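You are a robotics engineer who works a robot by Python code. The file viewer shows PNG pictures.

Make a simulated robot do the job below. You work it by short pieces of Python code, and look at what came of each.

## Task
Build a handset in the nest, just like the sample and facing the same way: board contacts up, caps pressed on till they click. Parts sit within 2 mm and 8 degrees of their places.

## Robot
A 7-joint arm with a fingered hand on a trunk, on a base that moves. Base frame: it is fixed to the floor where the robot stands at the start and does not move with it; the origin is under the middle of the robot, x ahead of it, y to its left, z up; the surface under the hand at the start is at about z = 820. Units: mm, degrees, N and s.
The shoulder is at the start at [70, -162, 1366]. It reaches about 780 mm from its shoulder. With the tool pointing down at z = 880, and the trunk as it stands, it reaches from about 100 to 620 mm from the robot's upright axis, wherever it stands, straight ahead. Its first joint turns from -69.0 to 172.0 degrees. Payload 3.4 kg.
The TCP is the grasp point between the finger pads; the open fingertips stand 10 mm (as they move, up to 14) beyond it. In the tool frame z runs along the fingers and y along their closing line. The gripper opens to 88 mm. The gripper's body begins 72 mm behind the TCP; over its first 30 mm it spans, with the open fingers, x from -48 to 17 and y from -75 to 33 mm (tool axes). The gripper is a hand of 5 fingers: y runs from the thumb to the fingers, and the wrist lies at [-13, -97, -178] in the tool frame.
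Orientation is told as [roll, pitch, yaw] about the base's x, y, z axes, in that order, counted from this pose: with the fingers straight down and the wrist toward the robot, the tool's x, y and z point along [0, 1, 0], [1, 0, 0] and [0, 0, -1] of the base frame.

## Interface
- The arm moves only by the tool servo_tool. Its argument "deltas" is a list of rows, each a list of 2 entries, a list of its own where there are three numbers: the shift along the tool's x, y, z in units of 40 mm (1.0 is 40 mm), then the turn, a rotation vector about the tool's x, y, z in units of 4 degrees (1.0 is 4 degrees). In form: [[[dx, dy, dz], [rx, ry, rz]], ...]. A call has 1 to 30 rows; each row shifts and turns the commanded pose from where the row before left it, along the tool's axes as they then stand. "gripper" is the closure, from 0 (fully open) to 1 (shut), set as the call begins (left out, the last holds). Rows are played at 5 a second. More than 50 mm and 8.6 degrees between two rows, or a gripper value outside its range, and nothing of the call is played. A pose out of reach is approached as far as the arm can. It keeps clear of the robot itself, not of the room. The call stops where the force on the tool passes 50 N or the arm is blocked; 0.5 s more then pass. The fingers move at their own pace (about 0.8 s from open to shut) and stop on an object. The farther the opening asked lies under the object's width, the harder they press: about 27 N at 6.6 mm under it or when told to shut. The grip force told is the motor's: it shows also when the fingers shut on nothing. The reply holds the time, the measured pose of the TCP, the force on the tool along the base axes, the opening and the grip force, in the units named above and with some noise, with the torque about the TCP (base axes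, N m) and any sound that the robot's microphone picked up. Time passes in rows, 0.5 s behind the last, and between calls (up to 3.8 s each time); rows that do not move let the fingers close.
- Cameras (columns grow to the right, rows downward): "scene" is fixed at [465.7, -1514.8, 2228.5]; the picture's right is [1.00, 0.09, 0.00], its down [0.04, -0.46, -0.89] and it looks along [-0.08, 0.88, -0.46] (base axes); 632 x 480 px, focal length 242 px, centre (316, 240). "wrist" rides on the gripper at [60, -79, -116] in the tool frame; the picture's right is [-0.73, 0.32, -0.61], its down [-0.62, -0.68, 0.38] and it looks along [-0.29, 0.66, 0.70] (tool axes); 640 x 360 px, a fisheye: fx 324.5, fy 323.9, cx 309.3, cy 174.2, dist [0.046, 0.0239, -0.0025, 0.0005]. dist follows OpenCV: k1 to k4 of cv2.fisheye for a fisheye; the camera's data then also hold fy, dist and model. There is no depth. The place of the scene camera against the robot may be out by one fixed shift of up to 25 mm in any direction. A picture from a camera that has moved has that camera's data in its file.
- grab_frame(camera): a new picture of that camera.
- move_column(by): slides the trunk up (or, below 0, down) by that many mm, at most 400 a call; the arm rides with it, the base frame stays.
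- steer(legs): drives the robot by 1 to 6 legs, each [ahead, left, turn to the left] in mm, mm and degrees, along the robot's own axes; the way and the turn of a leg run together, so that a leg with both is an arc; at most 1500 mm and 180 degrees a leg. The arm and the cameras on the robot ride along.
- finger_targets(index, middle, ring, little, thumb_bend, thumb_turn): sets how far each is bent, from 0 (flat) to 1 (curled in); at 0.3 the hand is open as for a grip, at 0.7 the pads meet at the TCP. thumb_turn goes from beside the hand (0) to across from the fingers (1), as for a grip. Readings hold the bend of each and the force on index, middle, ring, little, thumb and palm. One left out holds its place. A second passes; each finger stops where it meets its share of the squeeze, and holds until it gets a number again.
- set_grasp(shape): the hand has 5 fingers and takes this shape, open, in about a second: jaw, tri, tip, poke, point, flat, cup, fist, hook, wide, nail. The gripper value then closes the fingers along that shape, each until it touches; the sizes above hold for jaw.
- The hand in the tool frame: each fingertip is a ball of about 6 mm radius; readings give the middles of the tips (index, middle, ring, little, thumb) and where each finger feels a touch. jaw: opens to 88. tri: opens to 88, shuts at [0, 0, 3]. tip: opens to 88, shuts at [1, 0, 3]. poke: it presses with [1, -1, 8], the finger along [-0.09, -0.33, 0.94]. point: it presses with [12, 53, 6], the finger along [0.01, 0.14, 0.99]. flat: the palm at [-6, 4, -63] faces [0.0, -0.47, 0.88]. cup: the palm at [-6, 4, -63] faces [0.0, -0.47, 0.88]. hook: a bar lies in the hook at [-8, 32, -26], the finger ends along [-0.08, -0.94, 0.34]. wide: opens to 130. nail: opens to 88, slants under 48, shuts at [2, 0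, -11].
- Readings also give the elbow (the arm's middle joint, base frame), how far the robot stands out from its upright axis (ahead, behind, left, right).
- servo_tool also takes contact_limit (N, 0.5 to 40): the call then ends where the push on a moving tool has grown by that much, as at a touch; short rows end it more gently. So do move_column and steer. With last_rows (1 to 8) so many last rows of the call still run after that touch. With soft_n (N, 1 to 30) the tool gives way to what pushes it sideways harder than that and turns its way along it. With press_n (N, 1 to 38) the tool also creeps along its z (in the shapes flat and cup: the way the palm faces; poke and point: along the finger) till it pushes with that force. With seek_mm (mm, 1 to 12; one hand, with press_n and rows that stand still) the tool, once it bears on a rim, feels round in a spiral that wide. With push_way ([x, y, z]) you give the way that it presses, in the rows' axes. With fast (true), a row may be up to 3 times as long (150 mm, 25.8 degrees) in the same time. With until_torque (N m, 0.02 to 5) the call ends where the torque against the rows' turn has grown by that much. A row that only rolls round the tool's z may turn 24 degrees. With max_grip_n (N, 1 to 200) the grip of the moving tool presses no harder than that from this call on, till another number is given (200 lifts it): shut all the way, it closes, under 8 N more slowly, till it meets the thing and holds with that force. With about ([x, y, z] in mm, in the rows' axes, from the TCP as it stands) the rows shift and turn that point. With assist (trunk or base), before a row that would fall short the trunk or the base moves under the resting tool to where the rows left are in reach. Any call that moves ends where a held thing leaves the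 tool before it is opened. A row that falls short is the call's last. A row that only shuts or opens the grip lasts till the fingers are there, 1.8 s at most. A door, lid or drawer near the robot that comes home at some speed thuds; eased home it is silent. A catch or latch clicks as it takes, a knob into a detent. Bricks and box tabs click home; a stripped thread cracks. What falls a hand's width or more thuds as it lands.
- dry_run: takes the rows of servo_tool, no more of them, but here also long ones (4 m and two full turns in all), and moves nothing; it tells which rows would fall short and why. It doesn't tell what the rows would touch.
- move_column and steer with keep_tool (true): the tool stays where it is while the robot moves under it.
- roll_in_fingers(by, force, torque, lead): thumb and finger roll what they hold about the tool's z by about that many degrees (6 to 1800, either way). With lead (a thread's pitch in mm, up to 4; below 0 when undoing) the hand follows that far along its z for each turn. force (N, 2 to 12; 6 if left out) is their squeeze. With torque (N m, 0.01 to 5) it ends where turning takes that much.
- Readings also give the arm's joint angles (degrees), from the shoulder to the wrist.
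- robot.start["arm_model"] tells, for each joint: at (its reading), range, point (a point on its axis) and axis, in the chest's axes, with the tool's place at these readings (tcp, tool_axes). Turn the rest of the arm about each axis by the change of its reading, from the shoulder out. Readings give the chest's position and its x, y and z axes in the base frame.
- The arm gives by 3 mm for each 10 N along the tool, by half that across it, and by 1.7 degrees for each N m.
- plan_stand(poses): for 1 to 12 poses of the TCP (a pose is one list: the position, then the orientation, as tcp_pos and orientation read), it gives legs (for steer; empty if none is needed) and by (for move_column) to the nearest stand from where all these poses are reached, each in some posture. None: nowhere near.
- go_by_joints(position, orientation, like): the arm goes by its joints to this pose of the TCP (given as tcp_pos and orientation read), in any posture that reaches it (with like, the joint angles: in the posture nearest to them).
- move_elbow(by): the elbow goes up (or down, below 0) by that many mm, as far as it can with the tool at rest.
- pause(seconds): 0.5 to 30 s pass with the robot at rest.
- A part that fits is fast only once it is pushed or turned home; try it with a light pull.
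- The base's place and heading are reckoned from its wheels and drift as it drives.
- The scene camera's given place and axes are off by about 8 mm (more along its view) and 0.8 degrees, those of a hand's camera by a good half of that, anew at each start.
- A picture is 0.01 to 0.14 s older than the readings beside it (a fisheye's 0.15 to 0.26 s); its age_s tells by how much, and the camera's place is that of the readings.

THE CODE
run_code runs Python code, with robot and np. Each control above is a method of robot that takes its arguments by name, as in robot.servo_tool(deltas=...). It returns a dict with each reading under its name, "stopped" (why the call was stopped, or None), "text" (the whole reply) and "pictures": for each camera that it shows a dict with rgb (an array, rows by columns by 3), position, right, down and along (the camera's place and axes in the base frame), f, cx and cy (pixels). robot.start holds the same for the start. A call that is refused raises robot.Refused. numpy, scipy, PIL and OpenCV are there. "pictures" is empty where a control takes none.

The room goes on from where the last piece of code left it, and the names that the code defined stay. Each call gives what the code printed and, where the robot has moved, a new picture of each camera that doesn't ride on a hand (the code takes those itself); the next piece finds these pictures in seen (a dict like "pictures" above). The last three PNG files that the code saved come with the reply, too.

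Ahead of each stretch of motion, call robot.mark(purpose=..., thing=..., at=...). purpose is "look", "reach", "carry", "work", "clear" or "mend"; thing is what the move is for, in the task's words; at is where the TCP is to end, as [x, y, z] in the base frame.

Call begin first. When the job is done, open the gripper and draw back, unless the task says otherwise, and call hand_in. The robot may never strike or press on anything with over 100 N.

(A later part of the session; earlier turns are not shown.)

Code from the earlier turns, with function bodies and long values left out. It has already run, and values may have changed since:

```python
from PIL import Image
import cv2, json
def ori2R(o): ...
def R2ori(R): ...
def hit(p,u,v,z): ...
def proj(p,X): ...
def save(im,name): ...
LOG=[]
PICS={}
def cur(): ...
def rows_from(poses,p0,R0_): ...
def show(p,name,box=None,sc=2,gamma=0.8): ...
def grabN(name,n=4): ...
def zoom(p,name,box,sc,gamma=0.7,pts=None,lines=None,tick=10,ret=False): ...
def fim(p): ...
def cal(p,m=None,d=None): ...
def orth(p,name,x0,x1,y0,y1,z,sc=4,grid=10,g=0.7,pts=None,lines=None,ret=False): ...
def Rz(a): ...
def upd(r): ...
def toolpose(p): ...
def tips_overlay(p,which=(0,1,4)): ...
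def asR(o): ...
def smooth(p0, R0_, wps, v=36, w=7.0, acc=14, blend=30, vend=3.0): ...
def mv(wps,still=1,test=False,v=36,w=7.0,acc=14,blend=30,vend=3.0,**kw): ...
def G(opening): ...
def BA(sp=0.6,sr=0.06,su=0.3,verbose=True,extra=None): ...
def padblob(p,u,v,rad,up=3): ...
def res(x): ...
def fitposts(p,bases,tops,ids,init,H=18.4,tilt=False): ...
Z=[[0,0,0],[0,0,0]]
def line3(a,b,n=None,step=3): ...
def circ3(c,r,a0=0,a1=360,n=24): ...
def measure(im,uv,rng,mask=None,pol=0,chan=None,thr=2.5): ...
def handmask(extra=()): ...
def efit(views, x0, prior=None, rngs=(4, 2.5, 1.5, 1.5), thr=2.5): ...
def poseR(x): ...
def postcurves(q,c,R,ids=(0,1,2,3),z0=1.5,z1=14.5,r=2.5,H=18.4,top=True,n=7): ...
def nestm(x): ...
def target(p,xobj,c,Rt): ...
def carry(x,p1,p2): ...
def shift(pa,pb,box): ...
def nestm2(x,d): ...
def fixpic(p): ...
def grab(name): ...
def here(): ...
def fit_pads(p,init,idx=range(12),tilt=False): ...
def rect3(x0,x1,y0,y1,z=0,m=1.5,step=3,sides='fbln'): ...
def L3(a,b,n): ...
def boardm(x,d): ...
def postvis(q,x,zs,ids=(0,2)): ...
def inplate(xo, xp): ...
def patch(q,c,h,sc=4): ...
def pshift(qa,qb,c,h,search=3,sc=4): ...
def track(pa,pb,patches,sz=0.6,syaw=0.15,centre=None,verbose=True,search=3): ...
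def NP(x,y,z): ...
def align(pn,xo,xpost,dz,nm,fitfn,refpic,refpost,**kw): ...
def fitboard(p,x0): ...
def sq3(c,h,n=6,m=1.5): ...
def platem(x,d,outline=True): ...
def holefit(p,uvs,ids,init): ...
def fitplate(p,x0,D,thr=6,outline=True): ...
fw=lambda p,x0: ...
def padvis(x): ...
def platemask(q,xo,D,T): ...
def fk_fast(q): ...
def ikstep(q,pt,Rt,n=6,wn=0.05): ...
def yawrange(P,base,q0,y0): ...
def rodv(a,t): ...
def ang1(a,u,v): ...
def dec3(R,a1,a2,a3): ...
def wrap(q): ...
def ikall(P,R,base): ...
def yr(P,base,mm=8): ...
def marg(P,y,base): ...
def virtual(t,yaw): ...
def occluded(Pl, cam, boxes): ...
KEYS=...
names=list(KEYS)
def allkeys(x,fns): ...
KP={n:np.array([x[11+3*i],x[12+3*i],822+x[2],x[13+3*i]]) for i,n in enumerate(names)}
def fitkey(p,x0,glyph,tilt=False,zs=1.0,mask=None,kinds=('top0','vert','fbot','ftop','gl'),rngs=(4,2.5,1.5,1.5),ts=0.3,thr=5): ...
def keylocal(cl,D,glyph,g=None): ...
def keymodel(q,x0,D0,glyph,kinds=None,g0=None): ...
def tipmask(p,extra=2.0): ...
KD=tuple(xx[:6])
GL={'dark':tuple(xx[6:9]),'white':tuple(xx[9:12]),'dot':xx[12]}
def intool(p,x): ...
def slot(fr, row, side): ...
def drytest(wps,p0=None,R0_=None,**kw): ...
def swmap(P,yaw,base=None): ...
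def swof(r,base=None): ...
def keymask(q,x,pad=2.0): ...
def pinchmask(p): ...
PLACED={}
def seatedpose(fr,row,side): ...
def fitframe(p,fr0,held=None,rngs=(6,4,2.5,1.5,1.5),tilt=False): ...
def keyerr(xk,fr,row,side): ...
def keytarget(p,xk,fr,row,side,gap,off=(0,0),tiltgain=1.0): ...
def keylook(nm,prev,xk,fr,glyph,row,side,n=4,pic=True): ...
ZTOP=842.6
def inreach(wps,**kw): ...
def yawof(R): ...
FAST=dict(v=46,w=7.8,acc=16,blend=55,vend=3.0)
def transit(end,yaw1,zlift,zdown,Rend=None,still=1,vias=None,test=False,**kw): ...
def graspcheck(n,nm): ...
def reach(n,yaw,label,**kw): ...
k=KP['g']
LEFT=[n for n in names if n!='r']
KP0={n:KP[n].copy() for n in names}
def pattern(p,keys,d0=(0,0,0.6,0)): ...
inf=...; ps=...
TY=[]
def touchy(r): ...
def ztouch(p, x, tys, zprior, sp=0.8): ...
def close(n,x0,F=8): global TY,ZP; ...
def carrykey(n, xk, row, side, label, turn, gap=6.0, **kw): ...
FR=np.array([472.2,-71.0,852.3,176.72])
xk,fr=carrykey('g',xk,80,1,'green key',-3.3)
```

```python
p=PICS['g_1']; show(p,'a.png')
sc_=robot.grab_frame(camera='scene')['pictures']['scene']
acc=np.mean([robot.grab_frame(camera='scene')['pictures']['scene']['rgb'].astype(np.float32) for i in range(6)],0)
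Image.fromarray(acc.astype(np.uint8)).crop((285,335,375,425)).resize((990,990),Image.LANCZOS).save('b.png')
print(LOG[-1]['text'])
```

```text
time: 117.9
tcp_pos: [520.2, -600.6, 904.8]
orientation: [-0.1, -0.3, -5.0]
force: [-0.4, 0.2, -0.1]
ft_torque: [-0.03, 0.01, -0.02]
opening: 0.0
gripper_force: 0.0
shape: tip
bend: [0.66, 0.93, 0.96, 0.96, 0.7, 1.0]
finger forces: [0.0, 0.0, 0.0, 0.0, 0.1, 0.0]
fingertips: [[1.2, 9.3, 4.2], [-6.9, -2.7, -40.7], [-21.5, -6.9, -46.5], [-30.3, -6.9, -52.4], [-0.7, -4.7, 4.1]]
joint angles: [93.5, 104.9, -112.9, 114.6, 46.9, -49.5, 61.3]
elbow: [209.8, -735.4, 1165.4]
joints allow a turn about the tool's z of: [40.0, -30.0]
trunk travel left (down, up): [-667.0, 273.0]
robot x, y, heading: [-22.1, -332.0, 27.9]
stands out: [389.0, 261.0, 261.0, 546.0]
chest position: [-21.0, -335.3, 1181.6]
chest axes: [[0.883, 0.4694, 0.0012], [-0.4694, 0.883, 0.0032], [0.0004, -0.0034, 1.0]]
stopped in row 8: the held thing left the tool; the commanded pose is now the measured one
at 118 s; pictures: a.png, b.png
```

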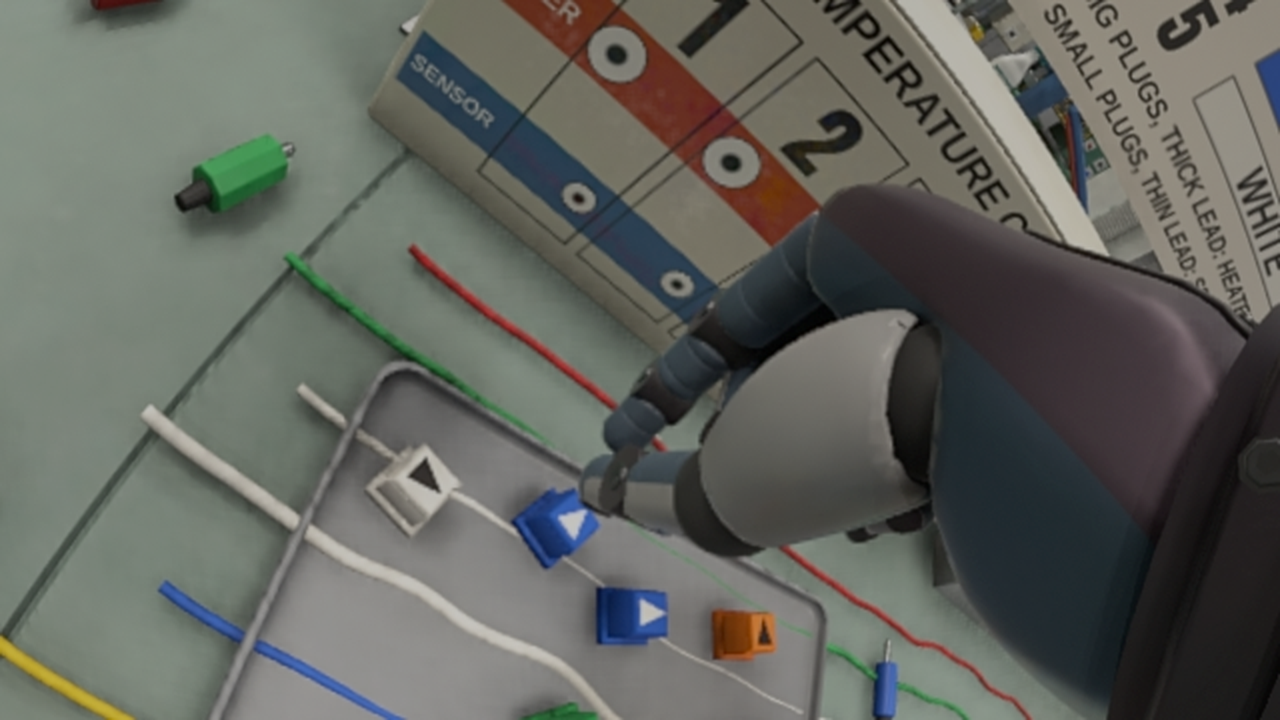

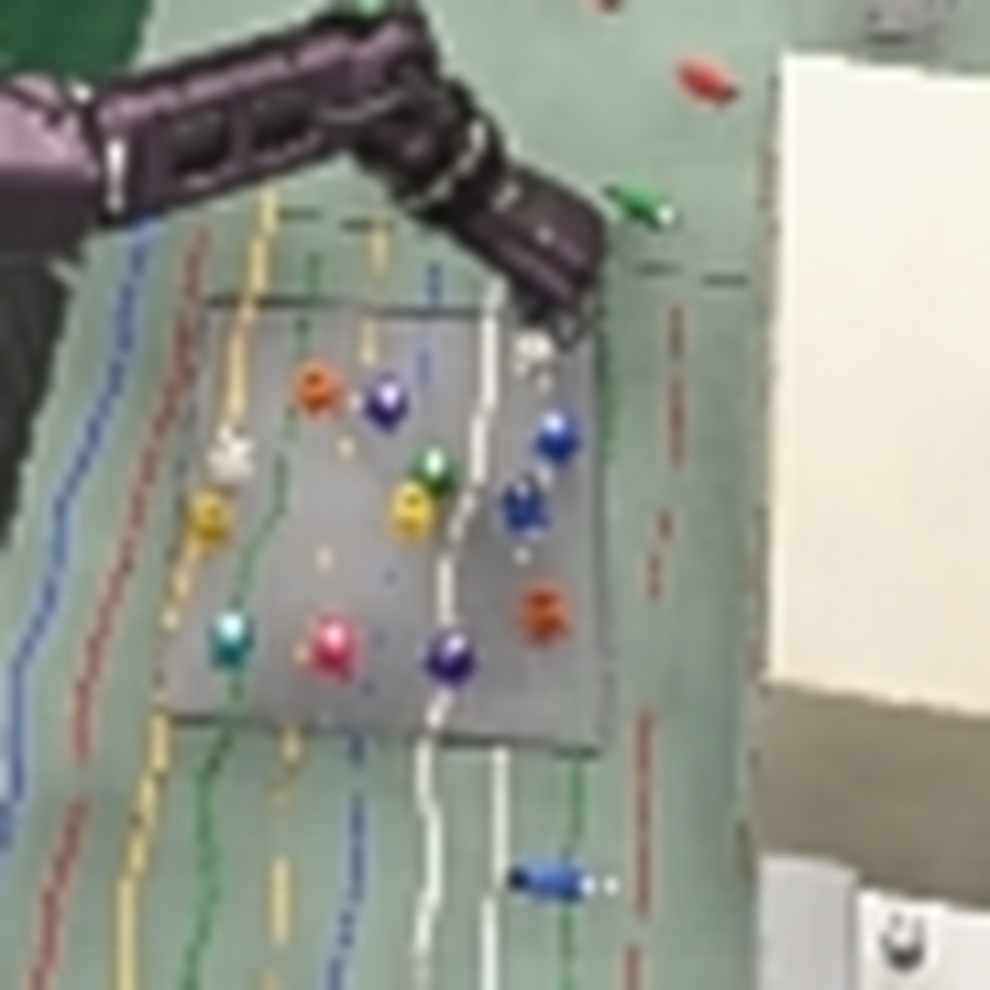

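```python
def keyinit(p,x0,glyph,rad=9):
    # re-centre the first guess on the symbol's blob
    q=cal(p);u=proj(q,x0[:3]);im=fim(p);best=None
    g=GL[glyph];R=poseR(np.r_[x0,0,0] if len(x0)<6 else x0)
    if glyph=='dot': poly=circ3((0,0,0),g,n=20)
    else: poly=np.array([[g[0],0,0],[-g[1],g[2],0],[-g[1],-g[2],0]])
    pl=proj(q,poly@R.T+x0[:3])-u
    Tm=np.zeros((31*4,31*4),np.float32);cv2.fillPoly(Tm,[np.round((pl+15)*4+1.5).astype(np.int32)],1);Tm=cv2.resize(Tm,(31,31),interpolation=cv2.INTER_AREA)
    Mk=cv2.dilate((Tm>0.1).astype(np.uint8),np.ones((5,5),np.uint8)).astype(np.float32)
    ui=np.round(u).astype(int);sub=im[ui[1]-15-rad:ui[1]+16+rad,ui[0]-15-rad:ui[0]+16+rad]
    s=-sub.max(2) if glyph=='dark' else sub.min(2)
    Tz=(Tm-(Tm*Mk).sum()/Mk.sum())*Mk
    M=cv2.matchTemplate(s.astype(np.float32),Tz.astype(np.float32),cv2.TM_CCORR);j,i=np.unravel_index(M.argmax(),M.shape)
    x=np.array(x0,float);x[:3]=hit(q,ui[0]+i-rad,ui[1]+j-rad,x0[2]);return x
p=PICS['g_h'];x0=keyinit(p,np.r_[ps['g'],0,0],'dot');x,inf=fitkey(p,x0,'dot',tilt=True,zs=0.02,mask=tipmask(p),rngs=(3,2,1.5,1.5));print(intool(p,x),inf['mad'],inf['n'])
x=ztouch(p,x,TY[:1],-4.6,5);print(intool(p,x))
ims=[zoom(PICS[n],'',(255,150,405,310),4.4,gamma=0.55,ret=True,lines=(inf['lines'][0] if n=='g_h' else None)) for n in ('k3','g_h','k5','k6')]
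save(np.vstack([np.hstack(ims[:2]),np.hstack(ims[2:])]),'a.png')
for n in ('k2','k3','k4','k5','k6','g_g','g_h'):
    r_=PICS[n]['r'];print(n,r_['bend'],r_['fingertips'][0],r_['fingertips'][4],r_['opening'],r_['gripper_force'])
```

```text
top [-1.21  2.35 -4.56] foot [-0.92  1.21 14.4 ] yaw 0.1 0.16151553300346722 55
  z by touch -3.82 prior -4.60 -> -3.83
top [-1.62  2.91 -3.83] foot [-1.34  1.76 15.13] yaw 0.1
k2 [0.55, 0.93, 0.95, 0.96, 0.55, 1.0] [0.2, 21.6, 2.7] [0.7, -21.6, 2.0] 32.1 0.0
k3 [0.66, 0.99, 0.99, 1.0, 0.63, 1.0] [1.7, 9.4, 3.6] [0.6, -14.2, 2.2] 11.1 10.0
k4 [0.65, 1.0, 1.0, 1.0, 0.64, 1.0] [0.7, 10.6, 4.1] [0.6, -13.2, 2.6] 10.0 10.1
k5 [0.65, 1.0, 1.0, 1.0, 0.63, 1.0] [0.7, 10.6, 4.1] [0.2, -12.9, 2.5] 10.6 9.7
k6 [0.7, 1.0, 1.0, 1.0, 0.64, 1.0] [2.0, 6.1, 3.3] [-0.1, -10.7, 0.9] 9.4 10.4
g_g [0.55, 0.93, 0.95, 0.96, 0.56, 1.0] [0.8, 22.1, 2.7] [-0.6, -22.3, 3.2] 32.4 0.2
g_h [0.63, 0.98, 1.0, 1.0, 0.66, 1.0] [1.3, 13.4, 3.1] [-0.5, -10.1, 3.0] 13.8 8.0
at 118 s; pictures: a.png
```

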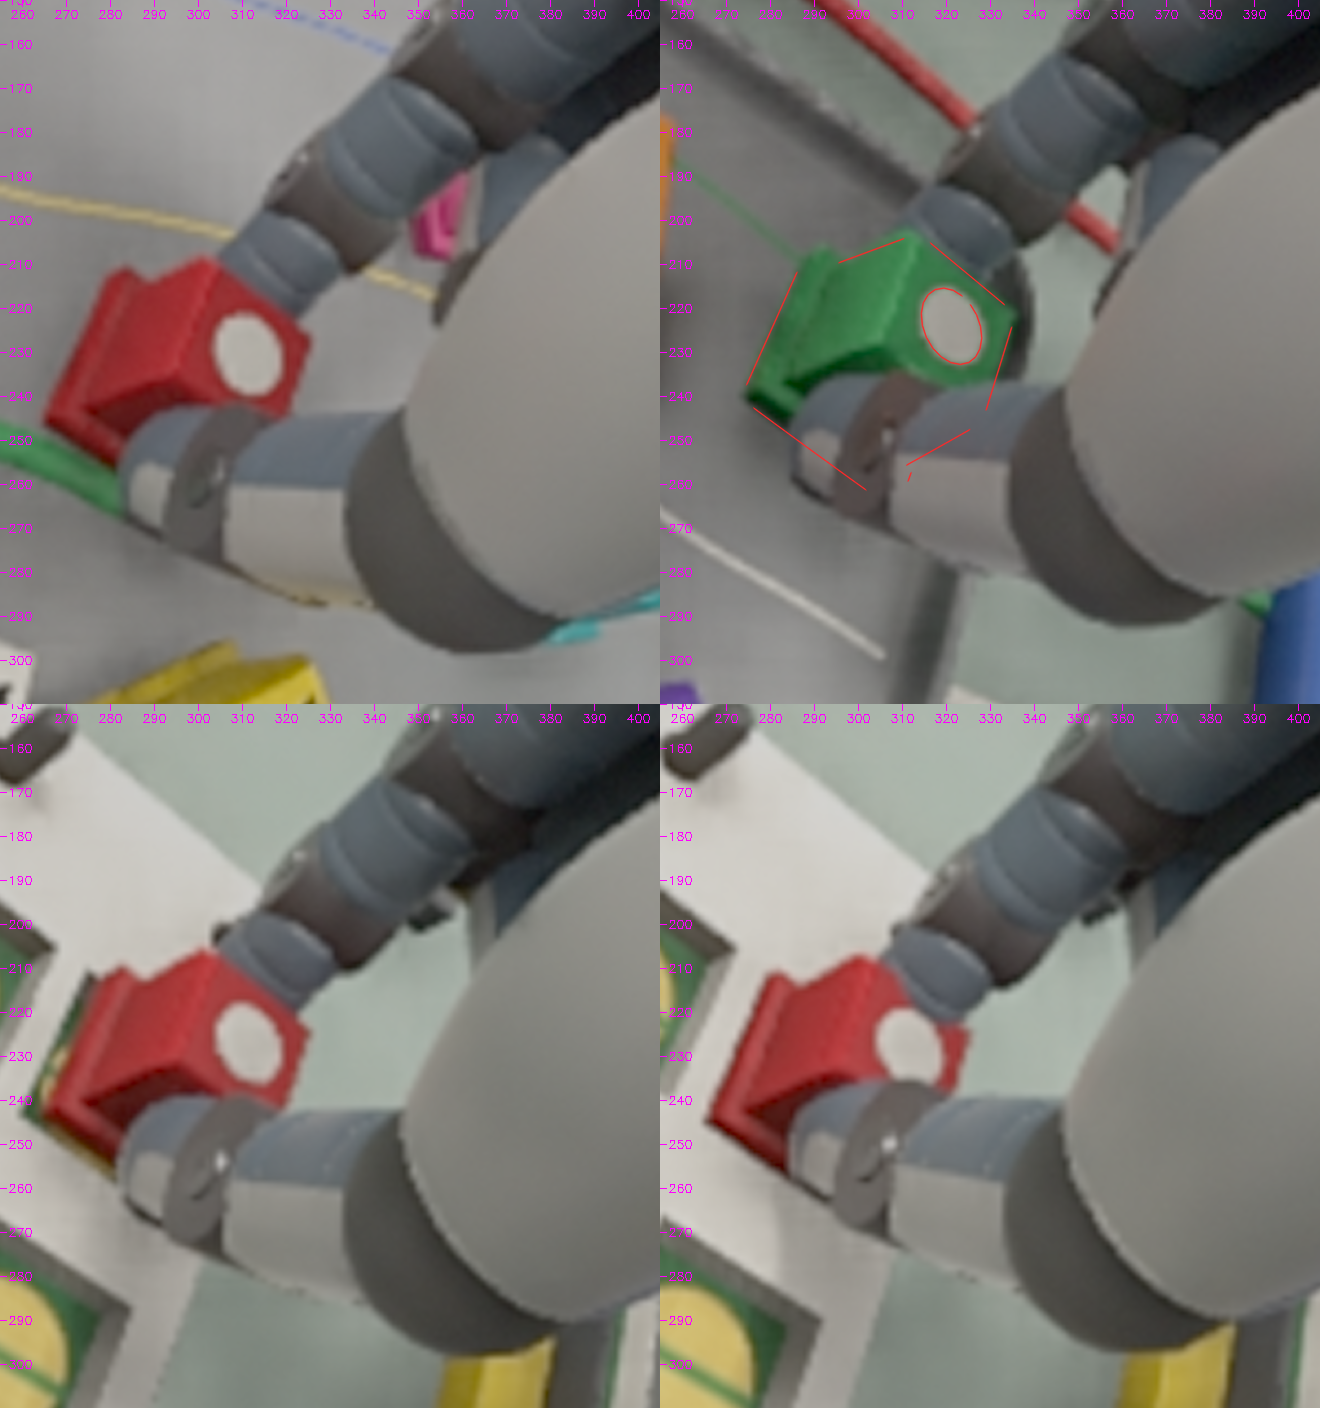

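```python
robot.mark(purpose='mend',thing='green key',at=[470,-655,840])
r=mv([([478,-668,890],-5)],gripper=G(32),v=25,still=3)
p=grabN('m1',4); show(p,'a.png')
orth(cal(p),'b.png',410,560,-740,-560,842.6,6,10)
```

```text
t 120.6 stop None tcp [478.9, -667.6, 889.5] ori [0.0, 0.3, -5.0] F [0.8, 0.7, 0.1] T [-0.01, -0.02, -0.03] open 32.1 gf 0.1
  cam-tcp [ 478.9 -667.6  889.5] [-0.02  0.23 -5.02] q [90.8, 116.3, -114.1, 112.1, 51.6, -39.5, 48.4]
at 121 s; pictures: scene, a.png, b.png
```

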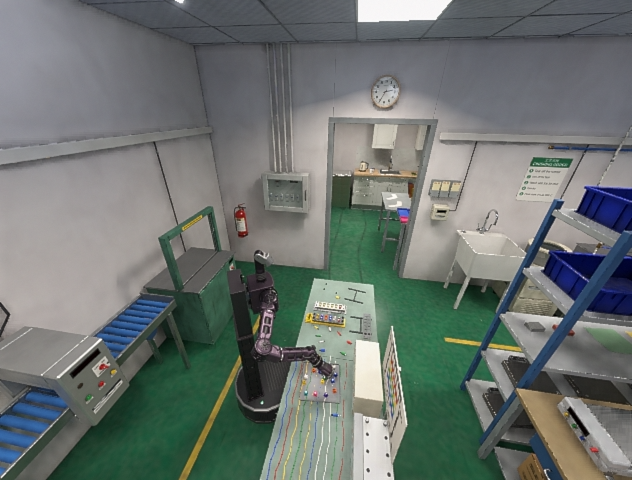

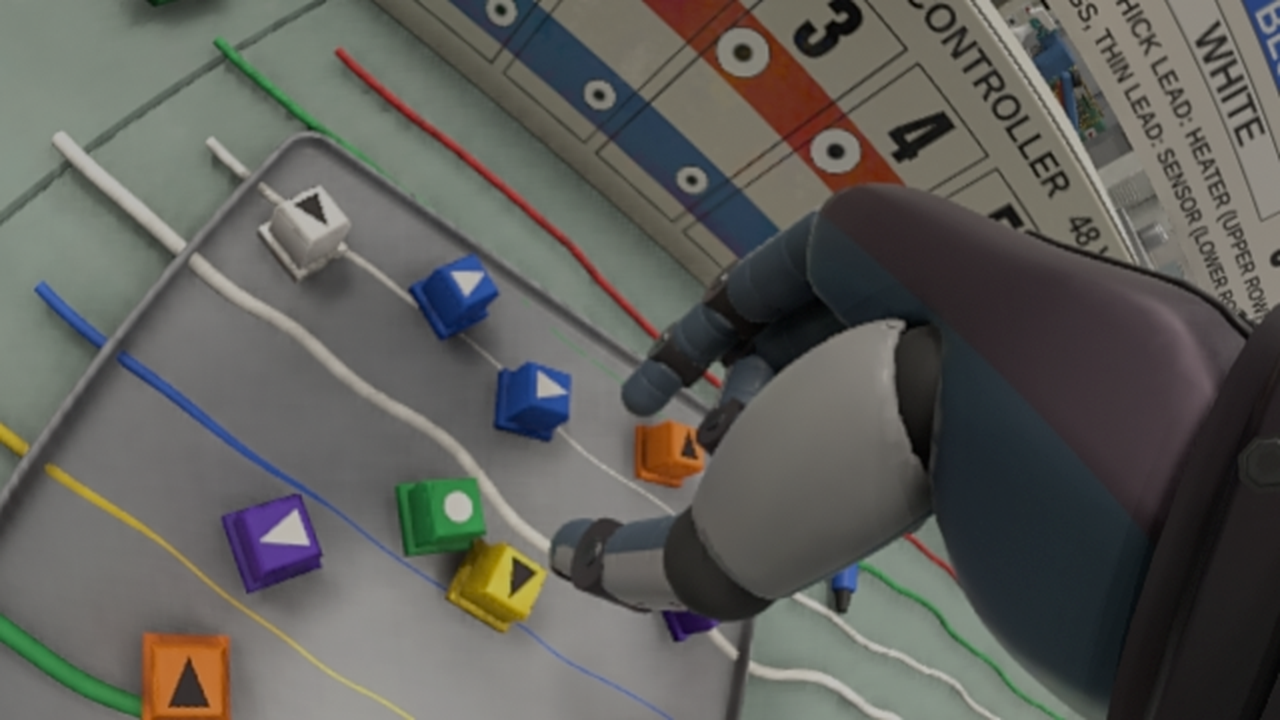

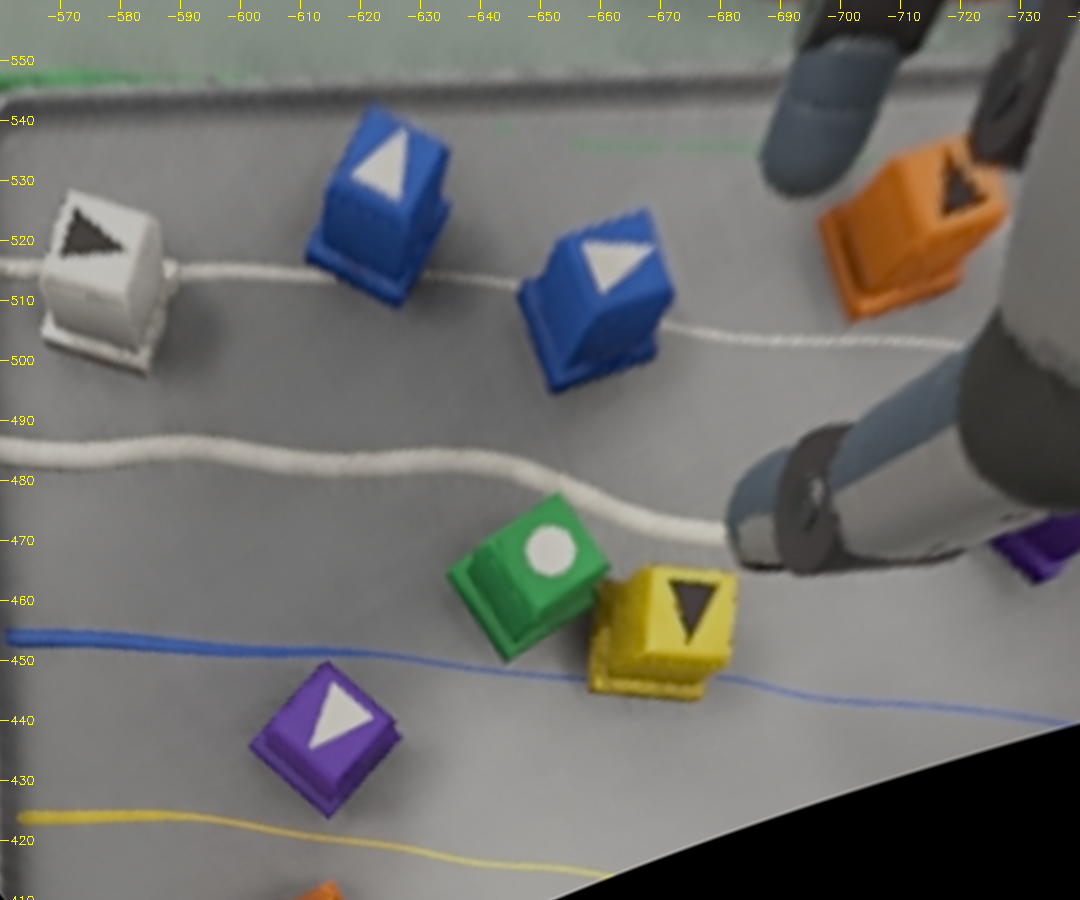

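```python
p=PICS['m1']
d,use,inf,ps=pattern(p,[n for n in LEFT if n!='g']);print(d.round(2),use,inf['mad'])
x,inf=fitkey(p,[468.2,-651.7,842+d[2],-55],'dot',zs=0.02,mask=tipmask(p));print(x.round(2),inf['mad'])
KP0['g']=np.r_[x[:3]-d[:3],x[3]];KP['g']=KP0['g'].copy()
yaw=x[3];end=np.r_[x[:2]+(Rz(yaw)@[0.3,-0.5,0])[:2],x[2]-3.6]
r=mv([([end[0],end[1],872],yaw),(end,yaw)],v=22,w=7,acc=10,blend=12,vend=2,still=1,contact_limit=None) if False else mv([([end[0],end[1],872],yaw),(end,yaw)],v=22,w=7,acc=10,blend=12,vend=2,still=1)
def graspcheck(n,nm=None):
    nm=nm or n+'_g';p=grabN(nm,4);gl=KEYS[n][3]
    d,use,inf,ps=pattern(p,LEFT)
    x,ink=fitkey(p,ps[n],gl,zs=0.02,mask=tipmask(p),rngs=(3,2,1.5,1.5))
    print(nm,'pattern',d.round(2),use,'mad %.2f'%inf['mad'],'| key',x[:4].round(2),'mad %.2f n %d'%(ink['mad'],ink['n']),intool(p,x))
    zoom(p,'a.png',(200,150,400,320),5,lines=ink['lines'][0])
    return x
xg=graspcheck('g')
```

```text
[0.29 0.17 0.43 0.  ] ['w1', 'b1', 'b2', 'o1', 'y1', 'p1', 'o2'] 0.32007398449491
[ 468.32 -651.64  842.43  -56.43   -0.      0.  ] 0.31007218233891004
t 123.4 stop None tcp [468.4, -652.9, 838.6] ori [0.1, 0.2, -56.7] F [-0.7, 0.1, -0.3] T [0.01, 0.0, 0.0] open 32.1 gf 0.1
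  cam-tcp [ 468.4 -652.9  838.6] [  0.05   0.22 -56.65] q [84.7, 97.7, -121.2, 114.7, 36.4, -72.9, 122.8]
g_g pattern [-0.89 -0.22 -0.61  0.07] ['w1', 'b1', 'b2', 'o1', 'g', 'p2', 'p1'] mad 0.34 | key [ 467.21 -652.07  841.39  -55.67] mad 0.22 n 64 top [-0.54 -1.36 -2.79] foot [-0.55 -1.29 16.21] yaw 1.0
at 123 s; pictures: scene, a.png
```

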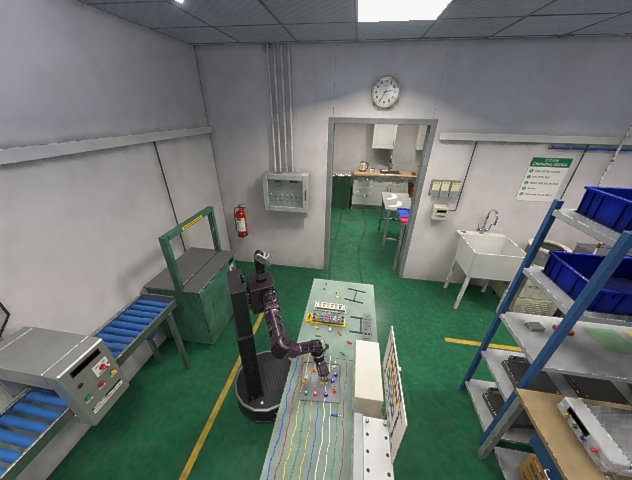

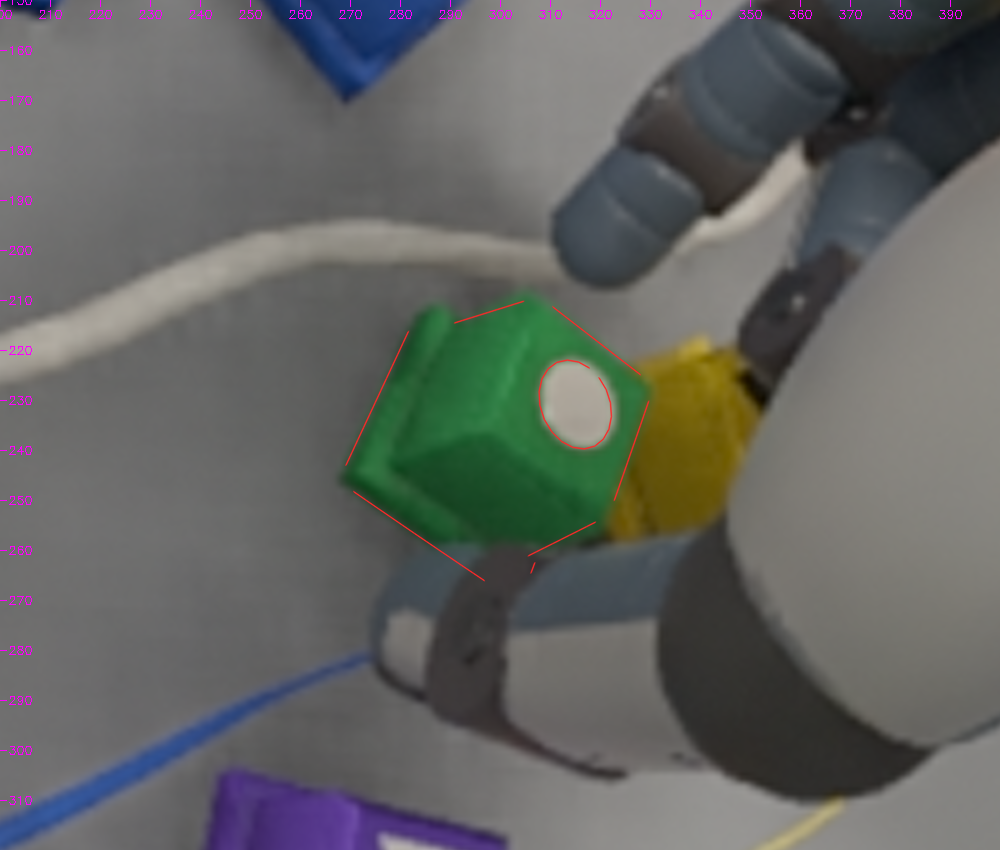

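```python
def heldfit(p,x0,gl):
    x0=keyinit(p,np.r_[x0[:4],x0[4:6] if len(x0)>5 else (0,0)],gl)
    return fitkey(p,x0,gl,tilt=True,zs=0.02,mask=tipmask(p),rngs=(3,2,1.5,1.5))
def close(n,x0,F=5,op=10):
    global TY,ZP
    gl=KEYS[n][3];t,R=toolpose(PICS[n+'_g']);ZP=(R.T@(x0[:3]-t))[2]-0.3
    r=upd(robot.servo_tool(deltas=[Z]*4,gripper=G(op),max_grip_n=F)); print(r['fingertips'][0],r['fingertips'][4],r.get('touch'),r['finger forces'])
    TY=[touchy(r)]
    p=grabN(n+'_h',4);x,inf=heldfit(p,x0,gl)
    if TY[0] is not None: x=ztouch(p,x,TY,ZP)
    print('mad %.2f n %d'%(inf['mad'],inf['n']),intool(p,x))
    zoom(p,'b.png',(240,180,360,290),6,lines=inf['lines'][0])
    return x
xk=close('g',xg)
```

```text
t 125.2 stop None tcp [468.4, -653.0, 838.7] ori [0.0, 0.2, -56.7] F [0.2, -0.4, 0.3] T [-0.01, 0.02, 0.02] open 8.4 gf 1.3
[1.5, 9.5, 3.2] [-0.8, -14.8, 2.2] [[0.9, 6.5, 3.0], None, None, None, [0.1, -10.5, 2.8]] [3.8, 0.0, 0.1, 0.0, 3.8, 0.1]
  z by touch -3.14 prior -3.09 -> -3.12
mad 0.18 n 58 top [-0.5  -1.55 -3.12] foot [-0.19 -2.34 15.86] yaw 1.4
at 125 s; pictures: scene, b.png
```

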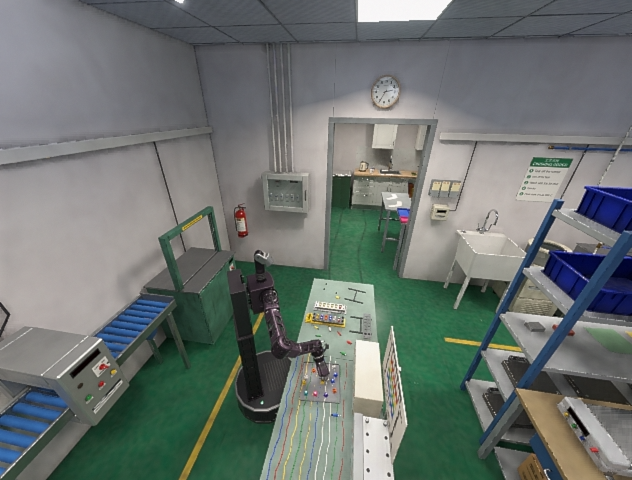

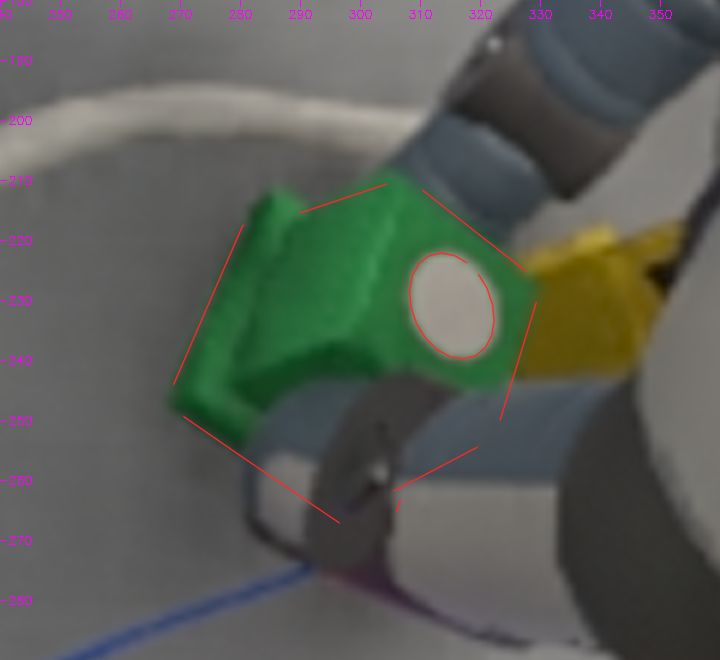

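```python
SOFT=dict(v=42,w=7.5,acc=8,blend=55,vend=3.0)
def inreach(wps,**kw):
    p0,R0_=here()
    poses=smooth(p0,R0_,wps,**kw); rows=rows_from(poses,p0,R0_)
    if len(rows)>28: 
        poses=poses[1::2]+[poses[-1]]; rr=rows_from(poses,p0,R0_)
    else: rr=rows
    return 'every row is in reach' in robot.dry_run(deltas=rr)['text'],len(rows)
def mv(wps,still=1,test=False,v=36,w=7.0,acc=14,blend=30,vend=3.0,**kw):
    p0,Ra=here()
    poses=smooth(p0,Ra,wps,v,w,acc,blend,vend); poses+= [poses[-1]]*still
    rows=rows_from(poses,p0,Ra)
    if len(rows)<=30:
        d=robot.dry_run(deltas=rows)
        if 'every row is in reach' not in d['text']:
            print('DRY',len(rows),d['text'].split('fingertips')[0]); raise RuntimeError('not in reach')
    else: raise RuntimeError('too many rows %d'%len(rows))
    r=upd(robot.servo_tool(deltas=rows,**kw))
    print('   q',r['joint angles'])
    snd=[l for l in r['text'].split('\n') if 'sound' in l or 'heard' in l or 'click' in l]
    if snd: print(snd)
    return r
def transit(end,yaw1,zlift,zdown,Rend=None,still=1,vias=None,test=False,prof=None,**kw):
    prof=prof or FAST
    t,R=here();y0=yawof(R);y1=yaw1
    if vias is None:
        vias=[(x,y,f) for x in (500,530,560,590) for y in (-420,) for f in (0.5,0.3,0.7,0.15,0.85)]
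    for x,y,f in vias:
        ym=y0+(y1-y0)*f
        wps=[([t[0],t[1],zlift],ori2R([0,0,y0])),([x,y,915],ori2R([0,0,ym])),([end[0],end[1],zdown],ori2R([0,0,y1])),(end,ori2R([0,0,y1]) if Rend is None else Rend)]
        ok,n=inreach(wps,**prof)
        if ok:
            print('via',x,y,f,'rows',n)
            if test: return wps
            pr=dict(prof)
            while len(smooth(t,R,wps,**pr))+still>30 and pr['v']<49: pr['v']+=1;pr['w']=min(8.4,pr['w']+0.2);pr['acc']+=0.7
            return mv(wps,still=still,**pr,**kw)
    raise RuntimeError('no path')
def keylook(nm,prev,xk,fr,glyph,row,side,n=4,pic=True,usetouch=True):
    p=grabN(nm,n);t,R=toolpose(p)
    xk2,ink=heldfit(p,carry(xk,PICS[prev],p),glyph)
    ty=touchy(p['r'])
    if usetouch and ty is not None: xk2=ztouch(p,xk2,[ty],(R.T@(xk2[:3]-t))[2],0.4)
    fr2,inf=fitframe(p,fr,xk2,rngs=(6,3,2,1.5,1.5))
    e,dy,tl=keyerr(xk2,fr2,row,side)
    print(nm,'key mad %.2f n %d'%(ink['mad'],ink['n']),intool(p,xk2),'| frame',fr2[:4].round(2),'mad %.2f n %d'%(inf['mad'],inf['n']),'\n   ERR',e.round(2),'yaw %.1f'%dy,'tilt',tl.round(1),p['r'].get('touch'),p['r']['finger forces'])
    if pic: zoom(p,'a.png',(190,160,370,330),5,lines=inf['lines'][0]+ink['lines'][0])
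    return xk2,fr2,e
def carrykey(n,xk,row,side,label,turn,gap=6.0,**kw):
    p=PICS[n+'_h'];t,R=toolpose(p)
    yaw1=yawof(R)+turn-xk[3]
    R1=ori2R([0,0,yaw1]);foot=R.T@(xk[:3]-poseR(xk)[:,2]*19-t)
    end=slot(FR,row,side)+[0,0,gap]-R1@foot
    robot.mark(purpose='carry',thing=label,at=[float(end[0]),float(end[1]),float(end[2]-gap-2.5)])
    r=transit(end,yaw1,900,922,still=2,prof=SOFT,**kw)
    assert not r['stopped']
    return keylook(n+'_1',n+'_h',xk,FR,KEYS[n][3],row,side)
xk,fr,e=carrykey('g',xk,80,1,'green key',-3.3)
```

```text
via 560 -420 0.85 rows 23
t 131.5 stop None tcp [553.1, -64.2, 872.6] ori [-0.2, -0.1, -4.5] F [0.0, 0.1, 0.3] T [0.03, 0.0, 0.0] open 11.0 gf 2.7
   q [87.6, 5.5, -117.4, 61.2, 61.5, -68.0, 102.8]
  z by touch -2.31 prior -3.12 -> -2.90
g_1 key mad 0.22 n 57 top [-0.39 -2.07 -2.9 ] foot [-0.24 -3.34 16.05] yaw 1.7 | frame [472.17 -72.5  852.21 176.7 ] mad 0.13 n 80 
   ERR [-3.04  0.22  4.34] yaw 0.4 tilt [ 3.9 -0.4] [[0.3, 5.6, 2.7], None, None, None, [0.4, -10.1, 3.2]] [2.5, 0.0, 0.0, 0.0, 2.6, 0.1]
at 132 s; pictures: scene, a.png
```

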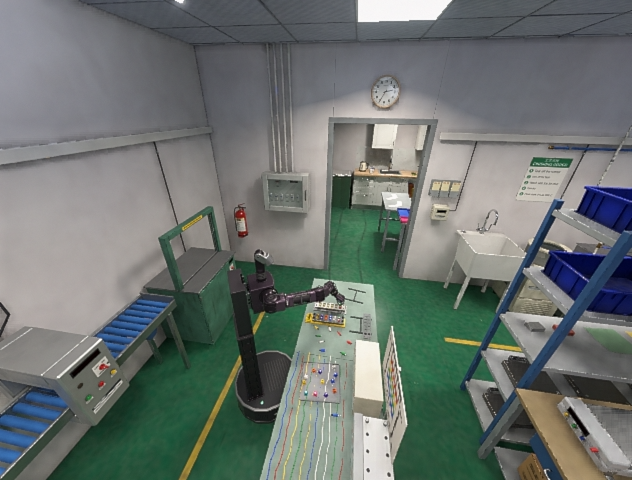

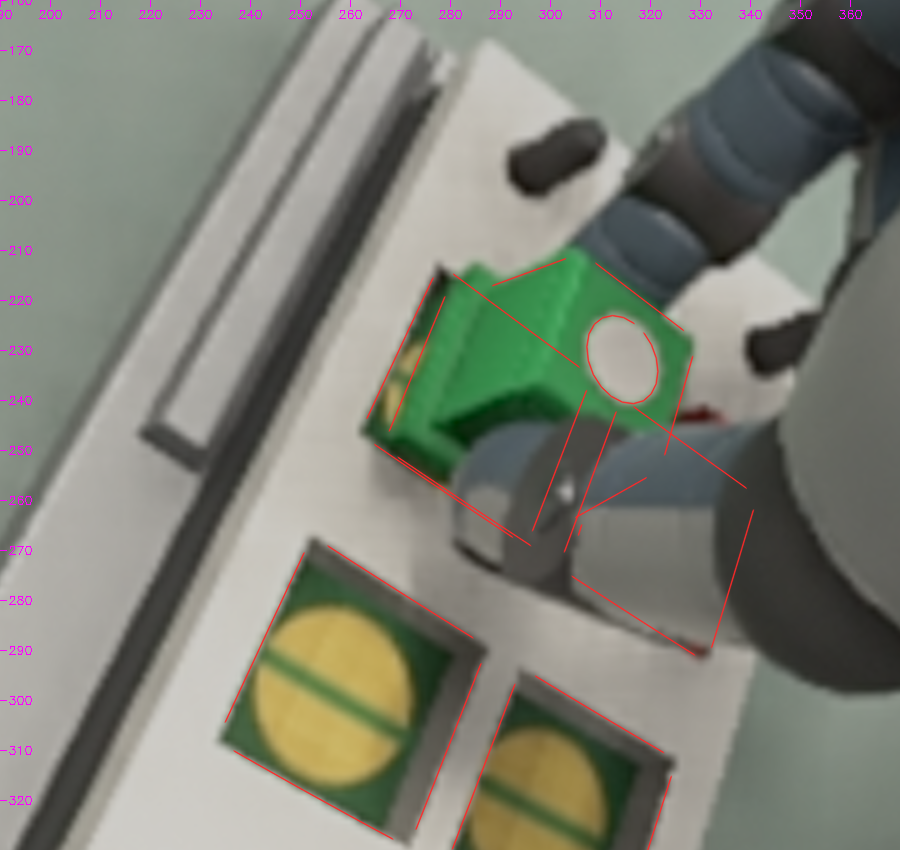

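```python
def nudge(n,prev,nm,xk,fr,row,side,gap=2.0,tg=0.5):
    tA,RA=keytarget(PICS[prev],xk,fr,row,side,gap,tiltgain=tg)
    r=mv([(tA,RA)],v=4,acc=3,vend=2,still=2)
    return keylook(nm,prev,xk,fr,KEYS[n][3],row,side)
def insert(n,prev,nm,xk,fr,row,side,depth=2.6,gain=1.0):
    p=PICS[prev];t,R=toolpose(p);e,dy,tl=keyerr(xk,fr,row,side)
    lat=-Rz(fr[3]-180)@[e[0],e[1],0]*gain; R2=Rz(-dy*(abs(dy)>0.8))@R
    tA=t+lat-[0,0,max(0,e[2]-2.0)]; tB=t+lat-[0,0,e[2]+depth]
    r=mv([(tA,R2),(tB,R2)],v=1.6,acc=1.6,vend=1.5,blend=0.2,still=1,contact_limit=2.0)
    return keylook(nm,prev,xk,fr,KEYS[n][3],row,side)
xk,fr,e=nudge('g','g_1','g_2',xk,fr,80,1)
```

```text
t 132.9 stop None tcp [555.6, -62.3, 870.1] ori [-0.3, -2.1, -5.0] F [0.2, -0.4, 0.4] T [0.03, 0.0, 0.0] open 9.9 gf 2.4
   q [87.2, 4.8, -118.2, 60.7, 59.7, -68.4, 104.6]
  z by touch -2.38 prior -2.88 -> -2.75
g_2 key mad 0.19 n 58 top [-0.2  -1.29 -2.75] foot [ 0.2  -2.83 16.19] yaw 2.5 | frame [472.17 -70.05 851.52 176.73] mad 0.13 n 82 
   ERR [0.58 0.18 2.3 ] yaw 0.8 tilt [ 2.7 -1. ] [[1.2, 5.9, 4.0], None, None, None, [-0.8, -9.4, 3.1]] [5.3, 0.0, 0.0, 0.0, 5.2, 0.1]
at 133 s; pictures: scene, a.png
```

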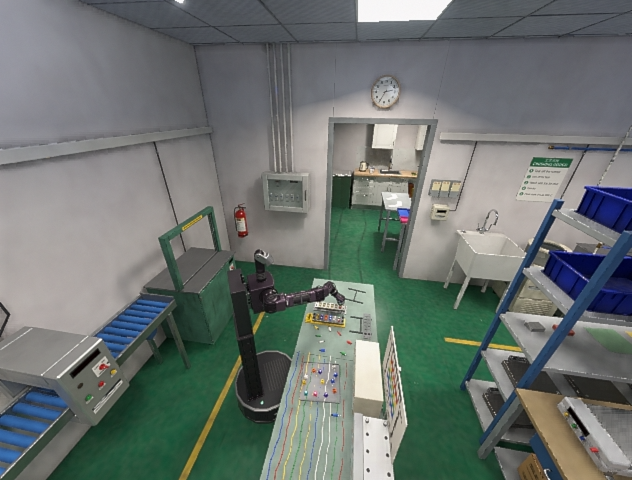

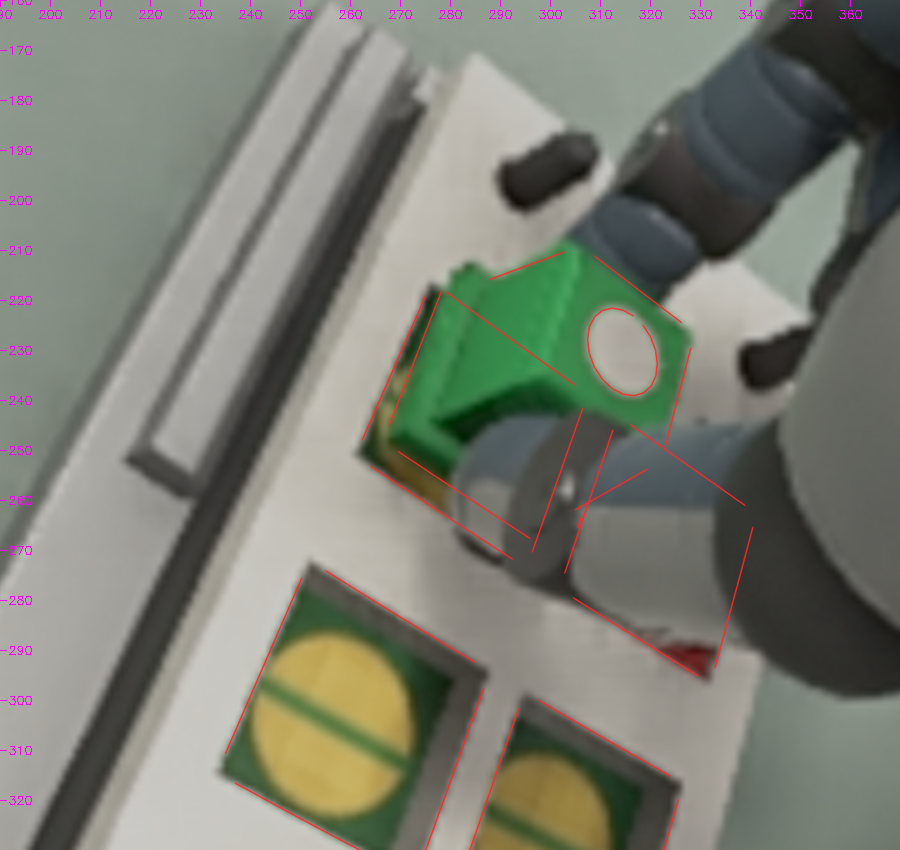

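```python
xk,fr,e=insert('g','g_2','g_3',xk,fr,80,1)
```

```text
t 134.4 stop None tcp [555.5, -63.0, 866.6] ori [-0.3, -2.1, -5.0] F [0.7, 0.3, 0.2] T [0.03, -0.02, 0.04] open 9.8 gf 3.9
   q [86.6, 4.5, -118.2, 60.1, 59.3, -68.1, 104.6]
  z by touch -2.07 prior -2.75 -> -2.57
g_3 key mad 0.18 n 53 top [-0.7  -1.27 -2.57] foot [-0.23 -3.12 16.33] yaw 1.1 | frame [471.9  -70.53 852.97 176.58] mad 0.12 n 70 
   ERR [ 0.46 -0.24 -2.8 ] yaw -0.6 tilt [ 3.5 -1.2] [[0.6, 6.5, 2.9], None, None, None, [-0.3, -9.8, 2.6]] [3.5, 0.0, 0.0, 0.1, 3.4, 0.0]
at 134 s; pictures: scene, a.png
```

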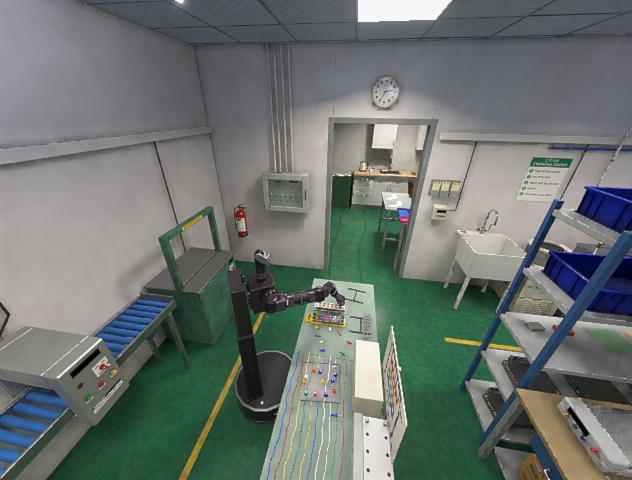

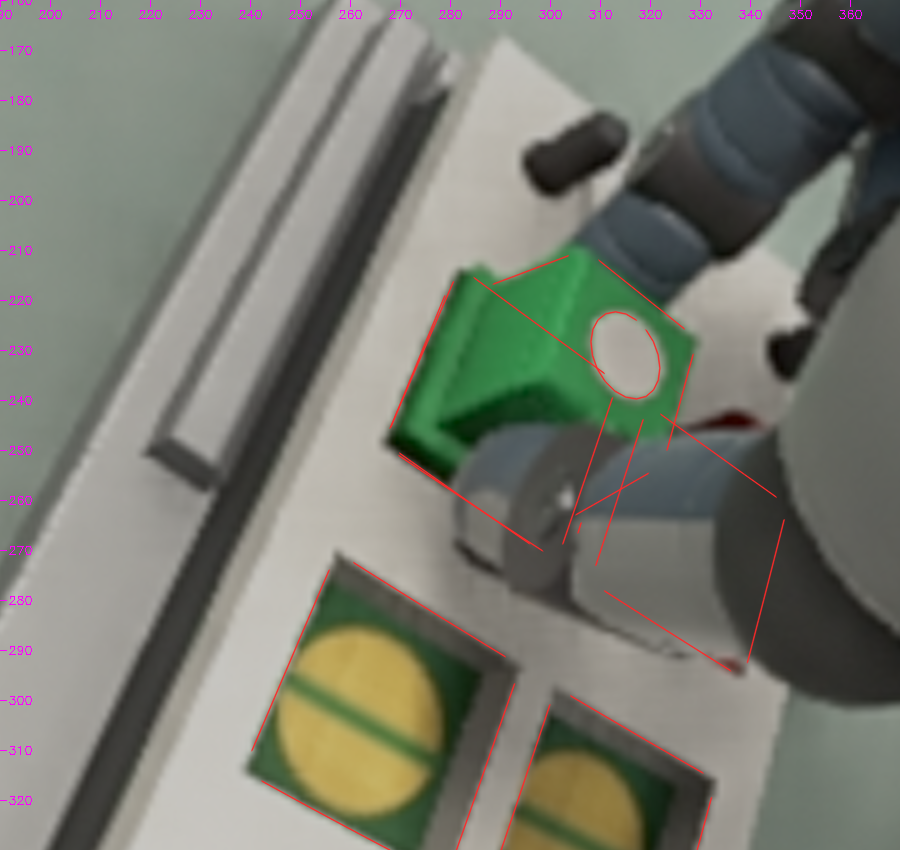

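```python
def release(n,prev,fr,row,side,label,op=22):
    t,R=here()
    robot.mark(purpose='clear',thing=label,at=[float(t[0]),float(t[1]),905.0])
    r=upd(robot.servo_tool(deltas=[Z,Z],gripper=G(op)))
    PLACED[(row,side)]=n
    if n in LEFT: LEFT.remove(n)
    p=grabN(n+'_r',4);q=cal(p);gl=KEYS[n][3]
    fr2,inf=fitframe(p,fr,None,rngs=(4,3,2,1.5,1.5))
    x0=seatedpose(fr2,row,side);x0[3]=fr2[3]-180+WANT[(row,side)]
    xs_,ink=fitkey(p,keyinit(p,x0,gl,6),gl,zs=0.02,mask=tipmask(p),kinds=('top0','vert','gl'),rngs=(3,2,1.5,1.5))
    print('seated?',(Rz(180-fr2[3])@(xs_[:3]-x0[:3])).round(2),'yaw %.1f mad %.2f n %d'%(xs_[3]-x0[3],ink['mad'],ink['n']),r['fingertips'][0],r['fingertips'][4],r.get('touch'))
    zoom(p,'b.png',(190,160,370,330),5,lines=[proj(q,k) for k in keymodel(q,x0,KD,gl,('top0','vert','gl'))(x0)])
    return fr2
WANT={(80,1):0,(80,-1):0,(48,1):0,(48,-1):180,(16,1):90,(16,-1):-90,(-16,1):180,(-16,-1):0,(-48,1):-90,(-48,-1):90,(-80,1):0,(-80,-1):180}
fr=release('g','g_3',fr,80,1,'green key')
ims=[orth(cal(PICS[n]),'',490,580,-620,-530,828,5,10,ret=True) for n in ('w0','g_1x','m1') if n in PICS]
ims.append(orth(cal(PICS['h1']),'',490,580,-620,-530,828,5,10,ret=True))
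save(np.hstack(ims),'a.png')
print([PICS[n]['position'].round(0) for n in ('w0','m1','h1')])
```

```text
t 135.7 stop None tcp [555.6, -63.0, 866.7] ori [-0.3, -2.1, -5.0] F [-0.7, -0.3, 0.9] T [-0.02, -0.02, -0.03] open 20.8 gf 0.1
seated? [ 0.15  0.17 -0.  ] yaw 6.0 mad 0.25 n 43 [1.1, 17.5, 2.4] [0.2, -16.9, 2.8] None
[array([ 248., -462., 1223.]), array([ 406., -602., 1005.]), array([ 325., -678., 1050.])]
at 136 s; pictures: scene, b.png, a.png
```

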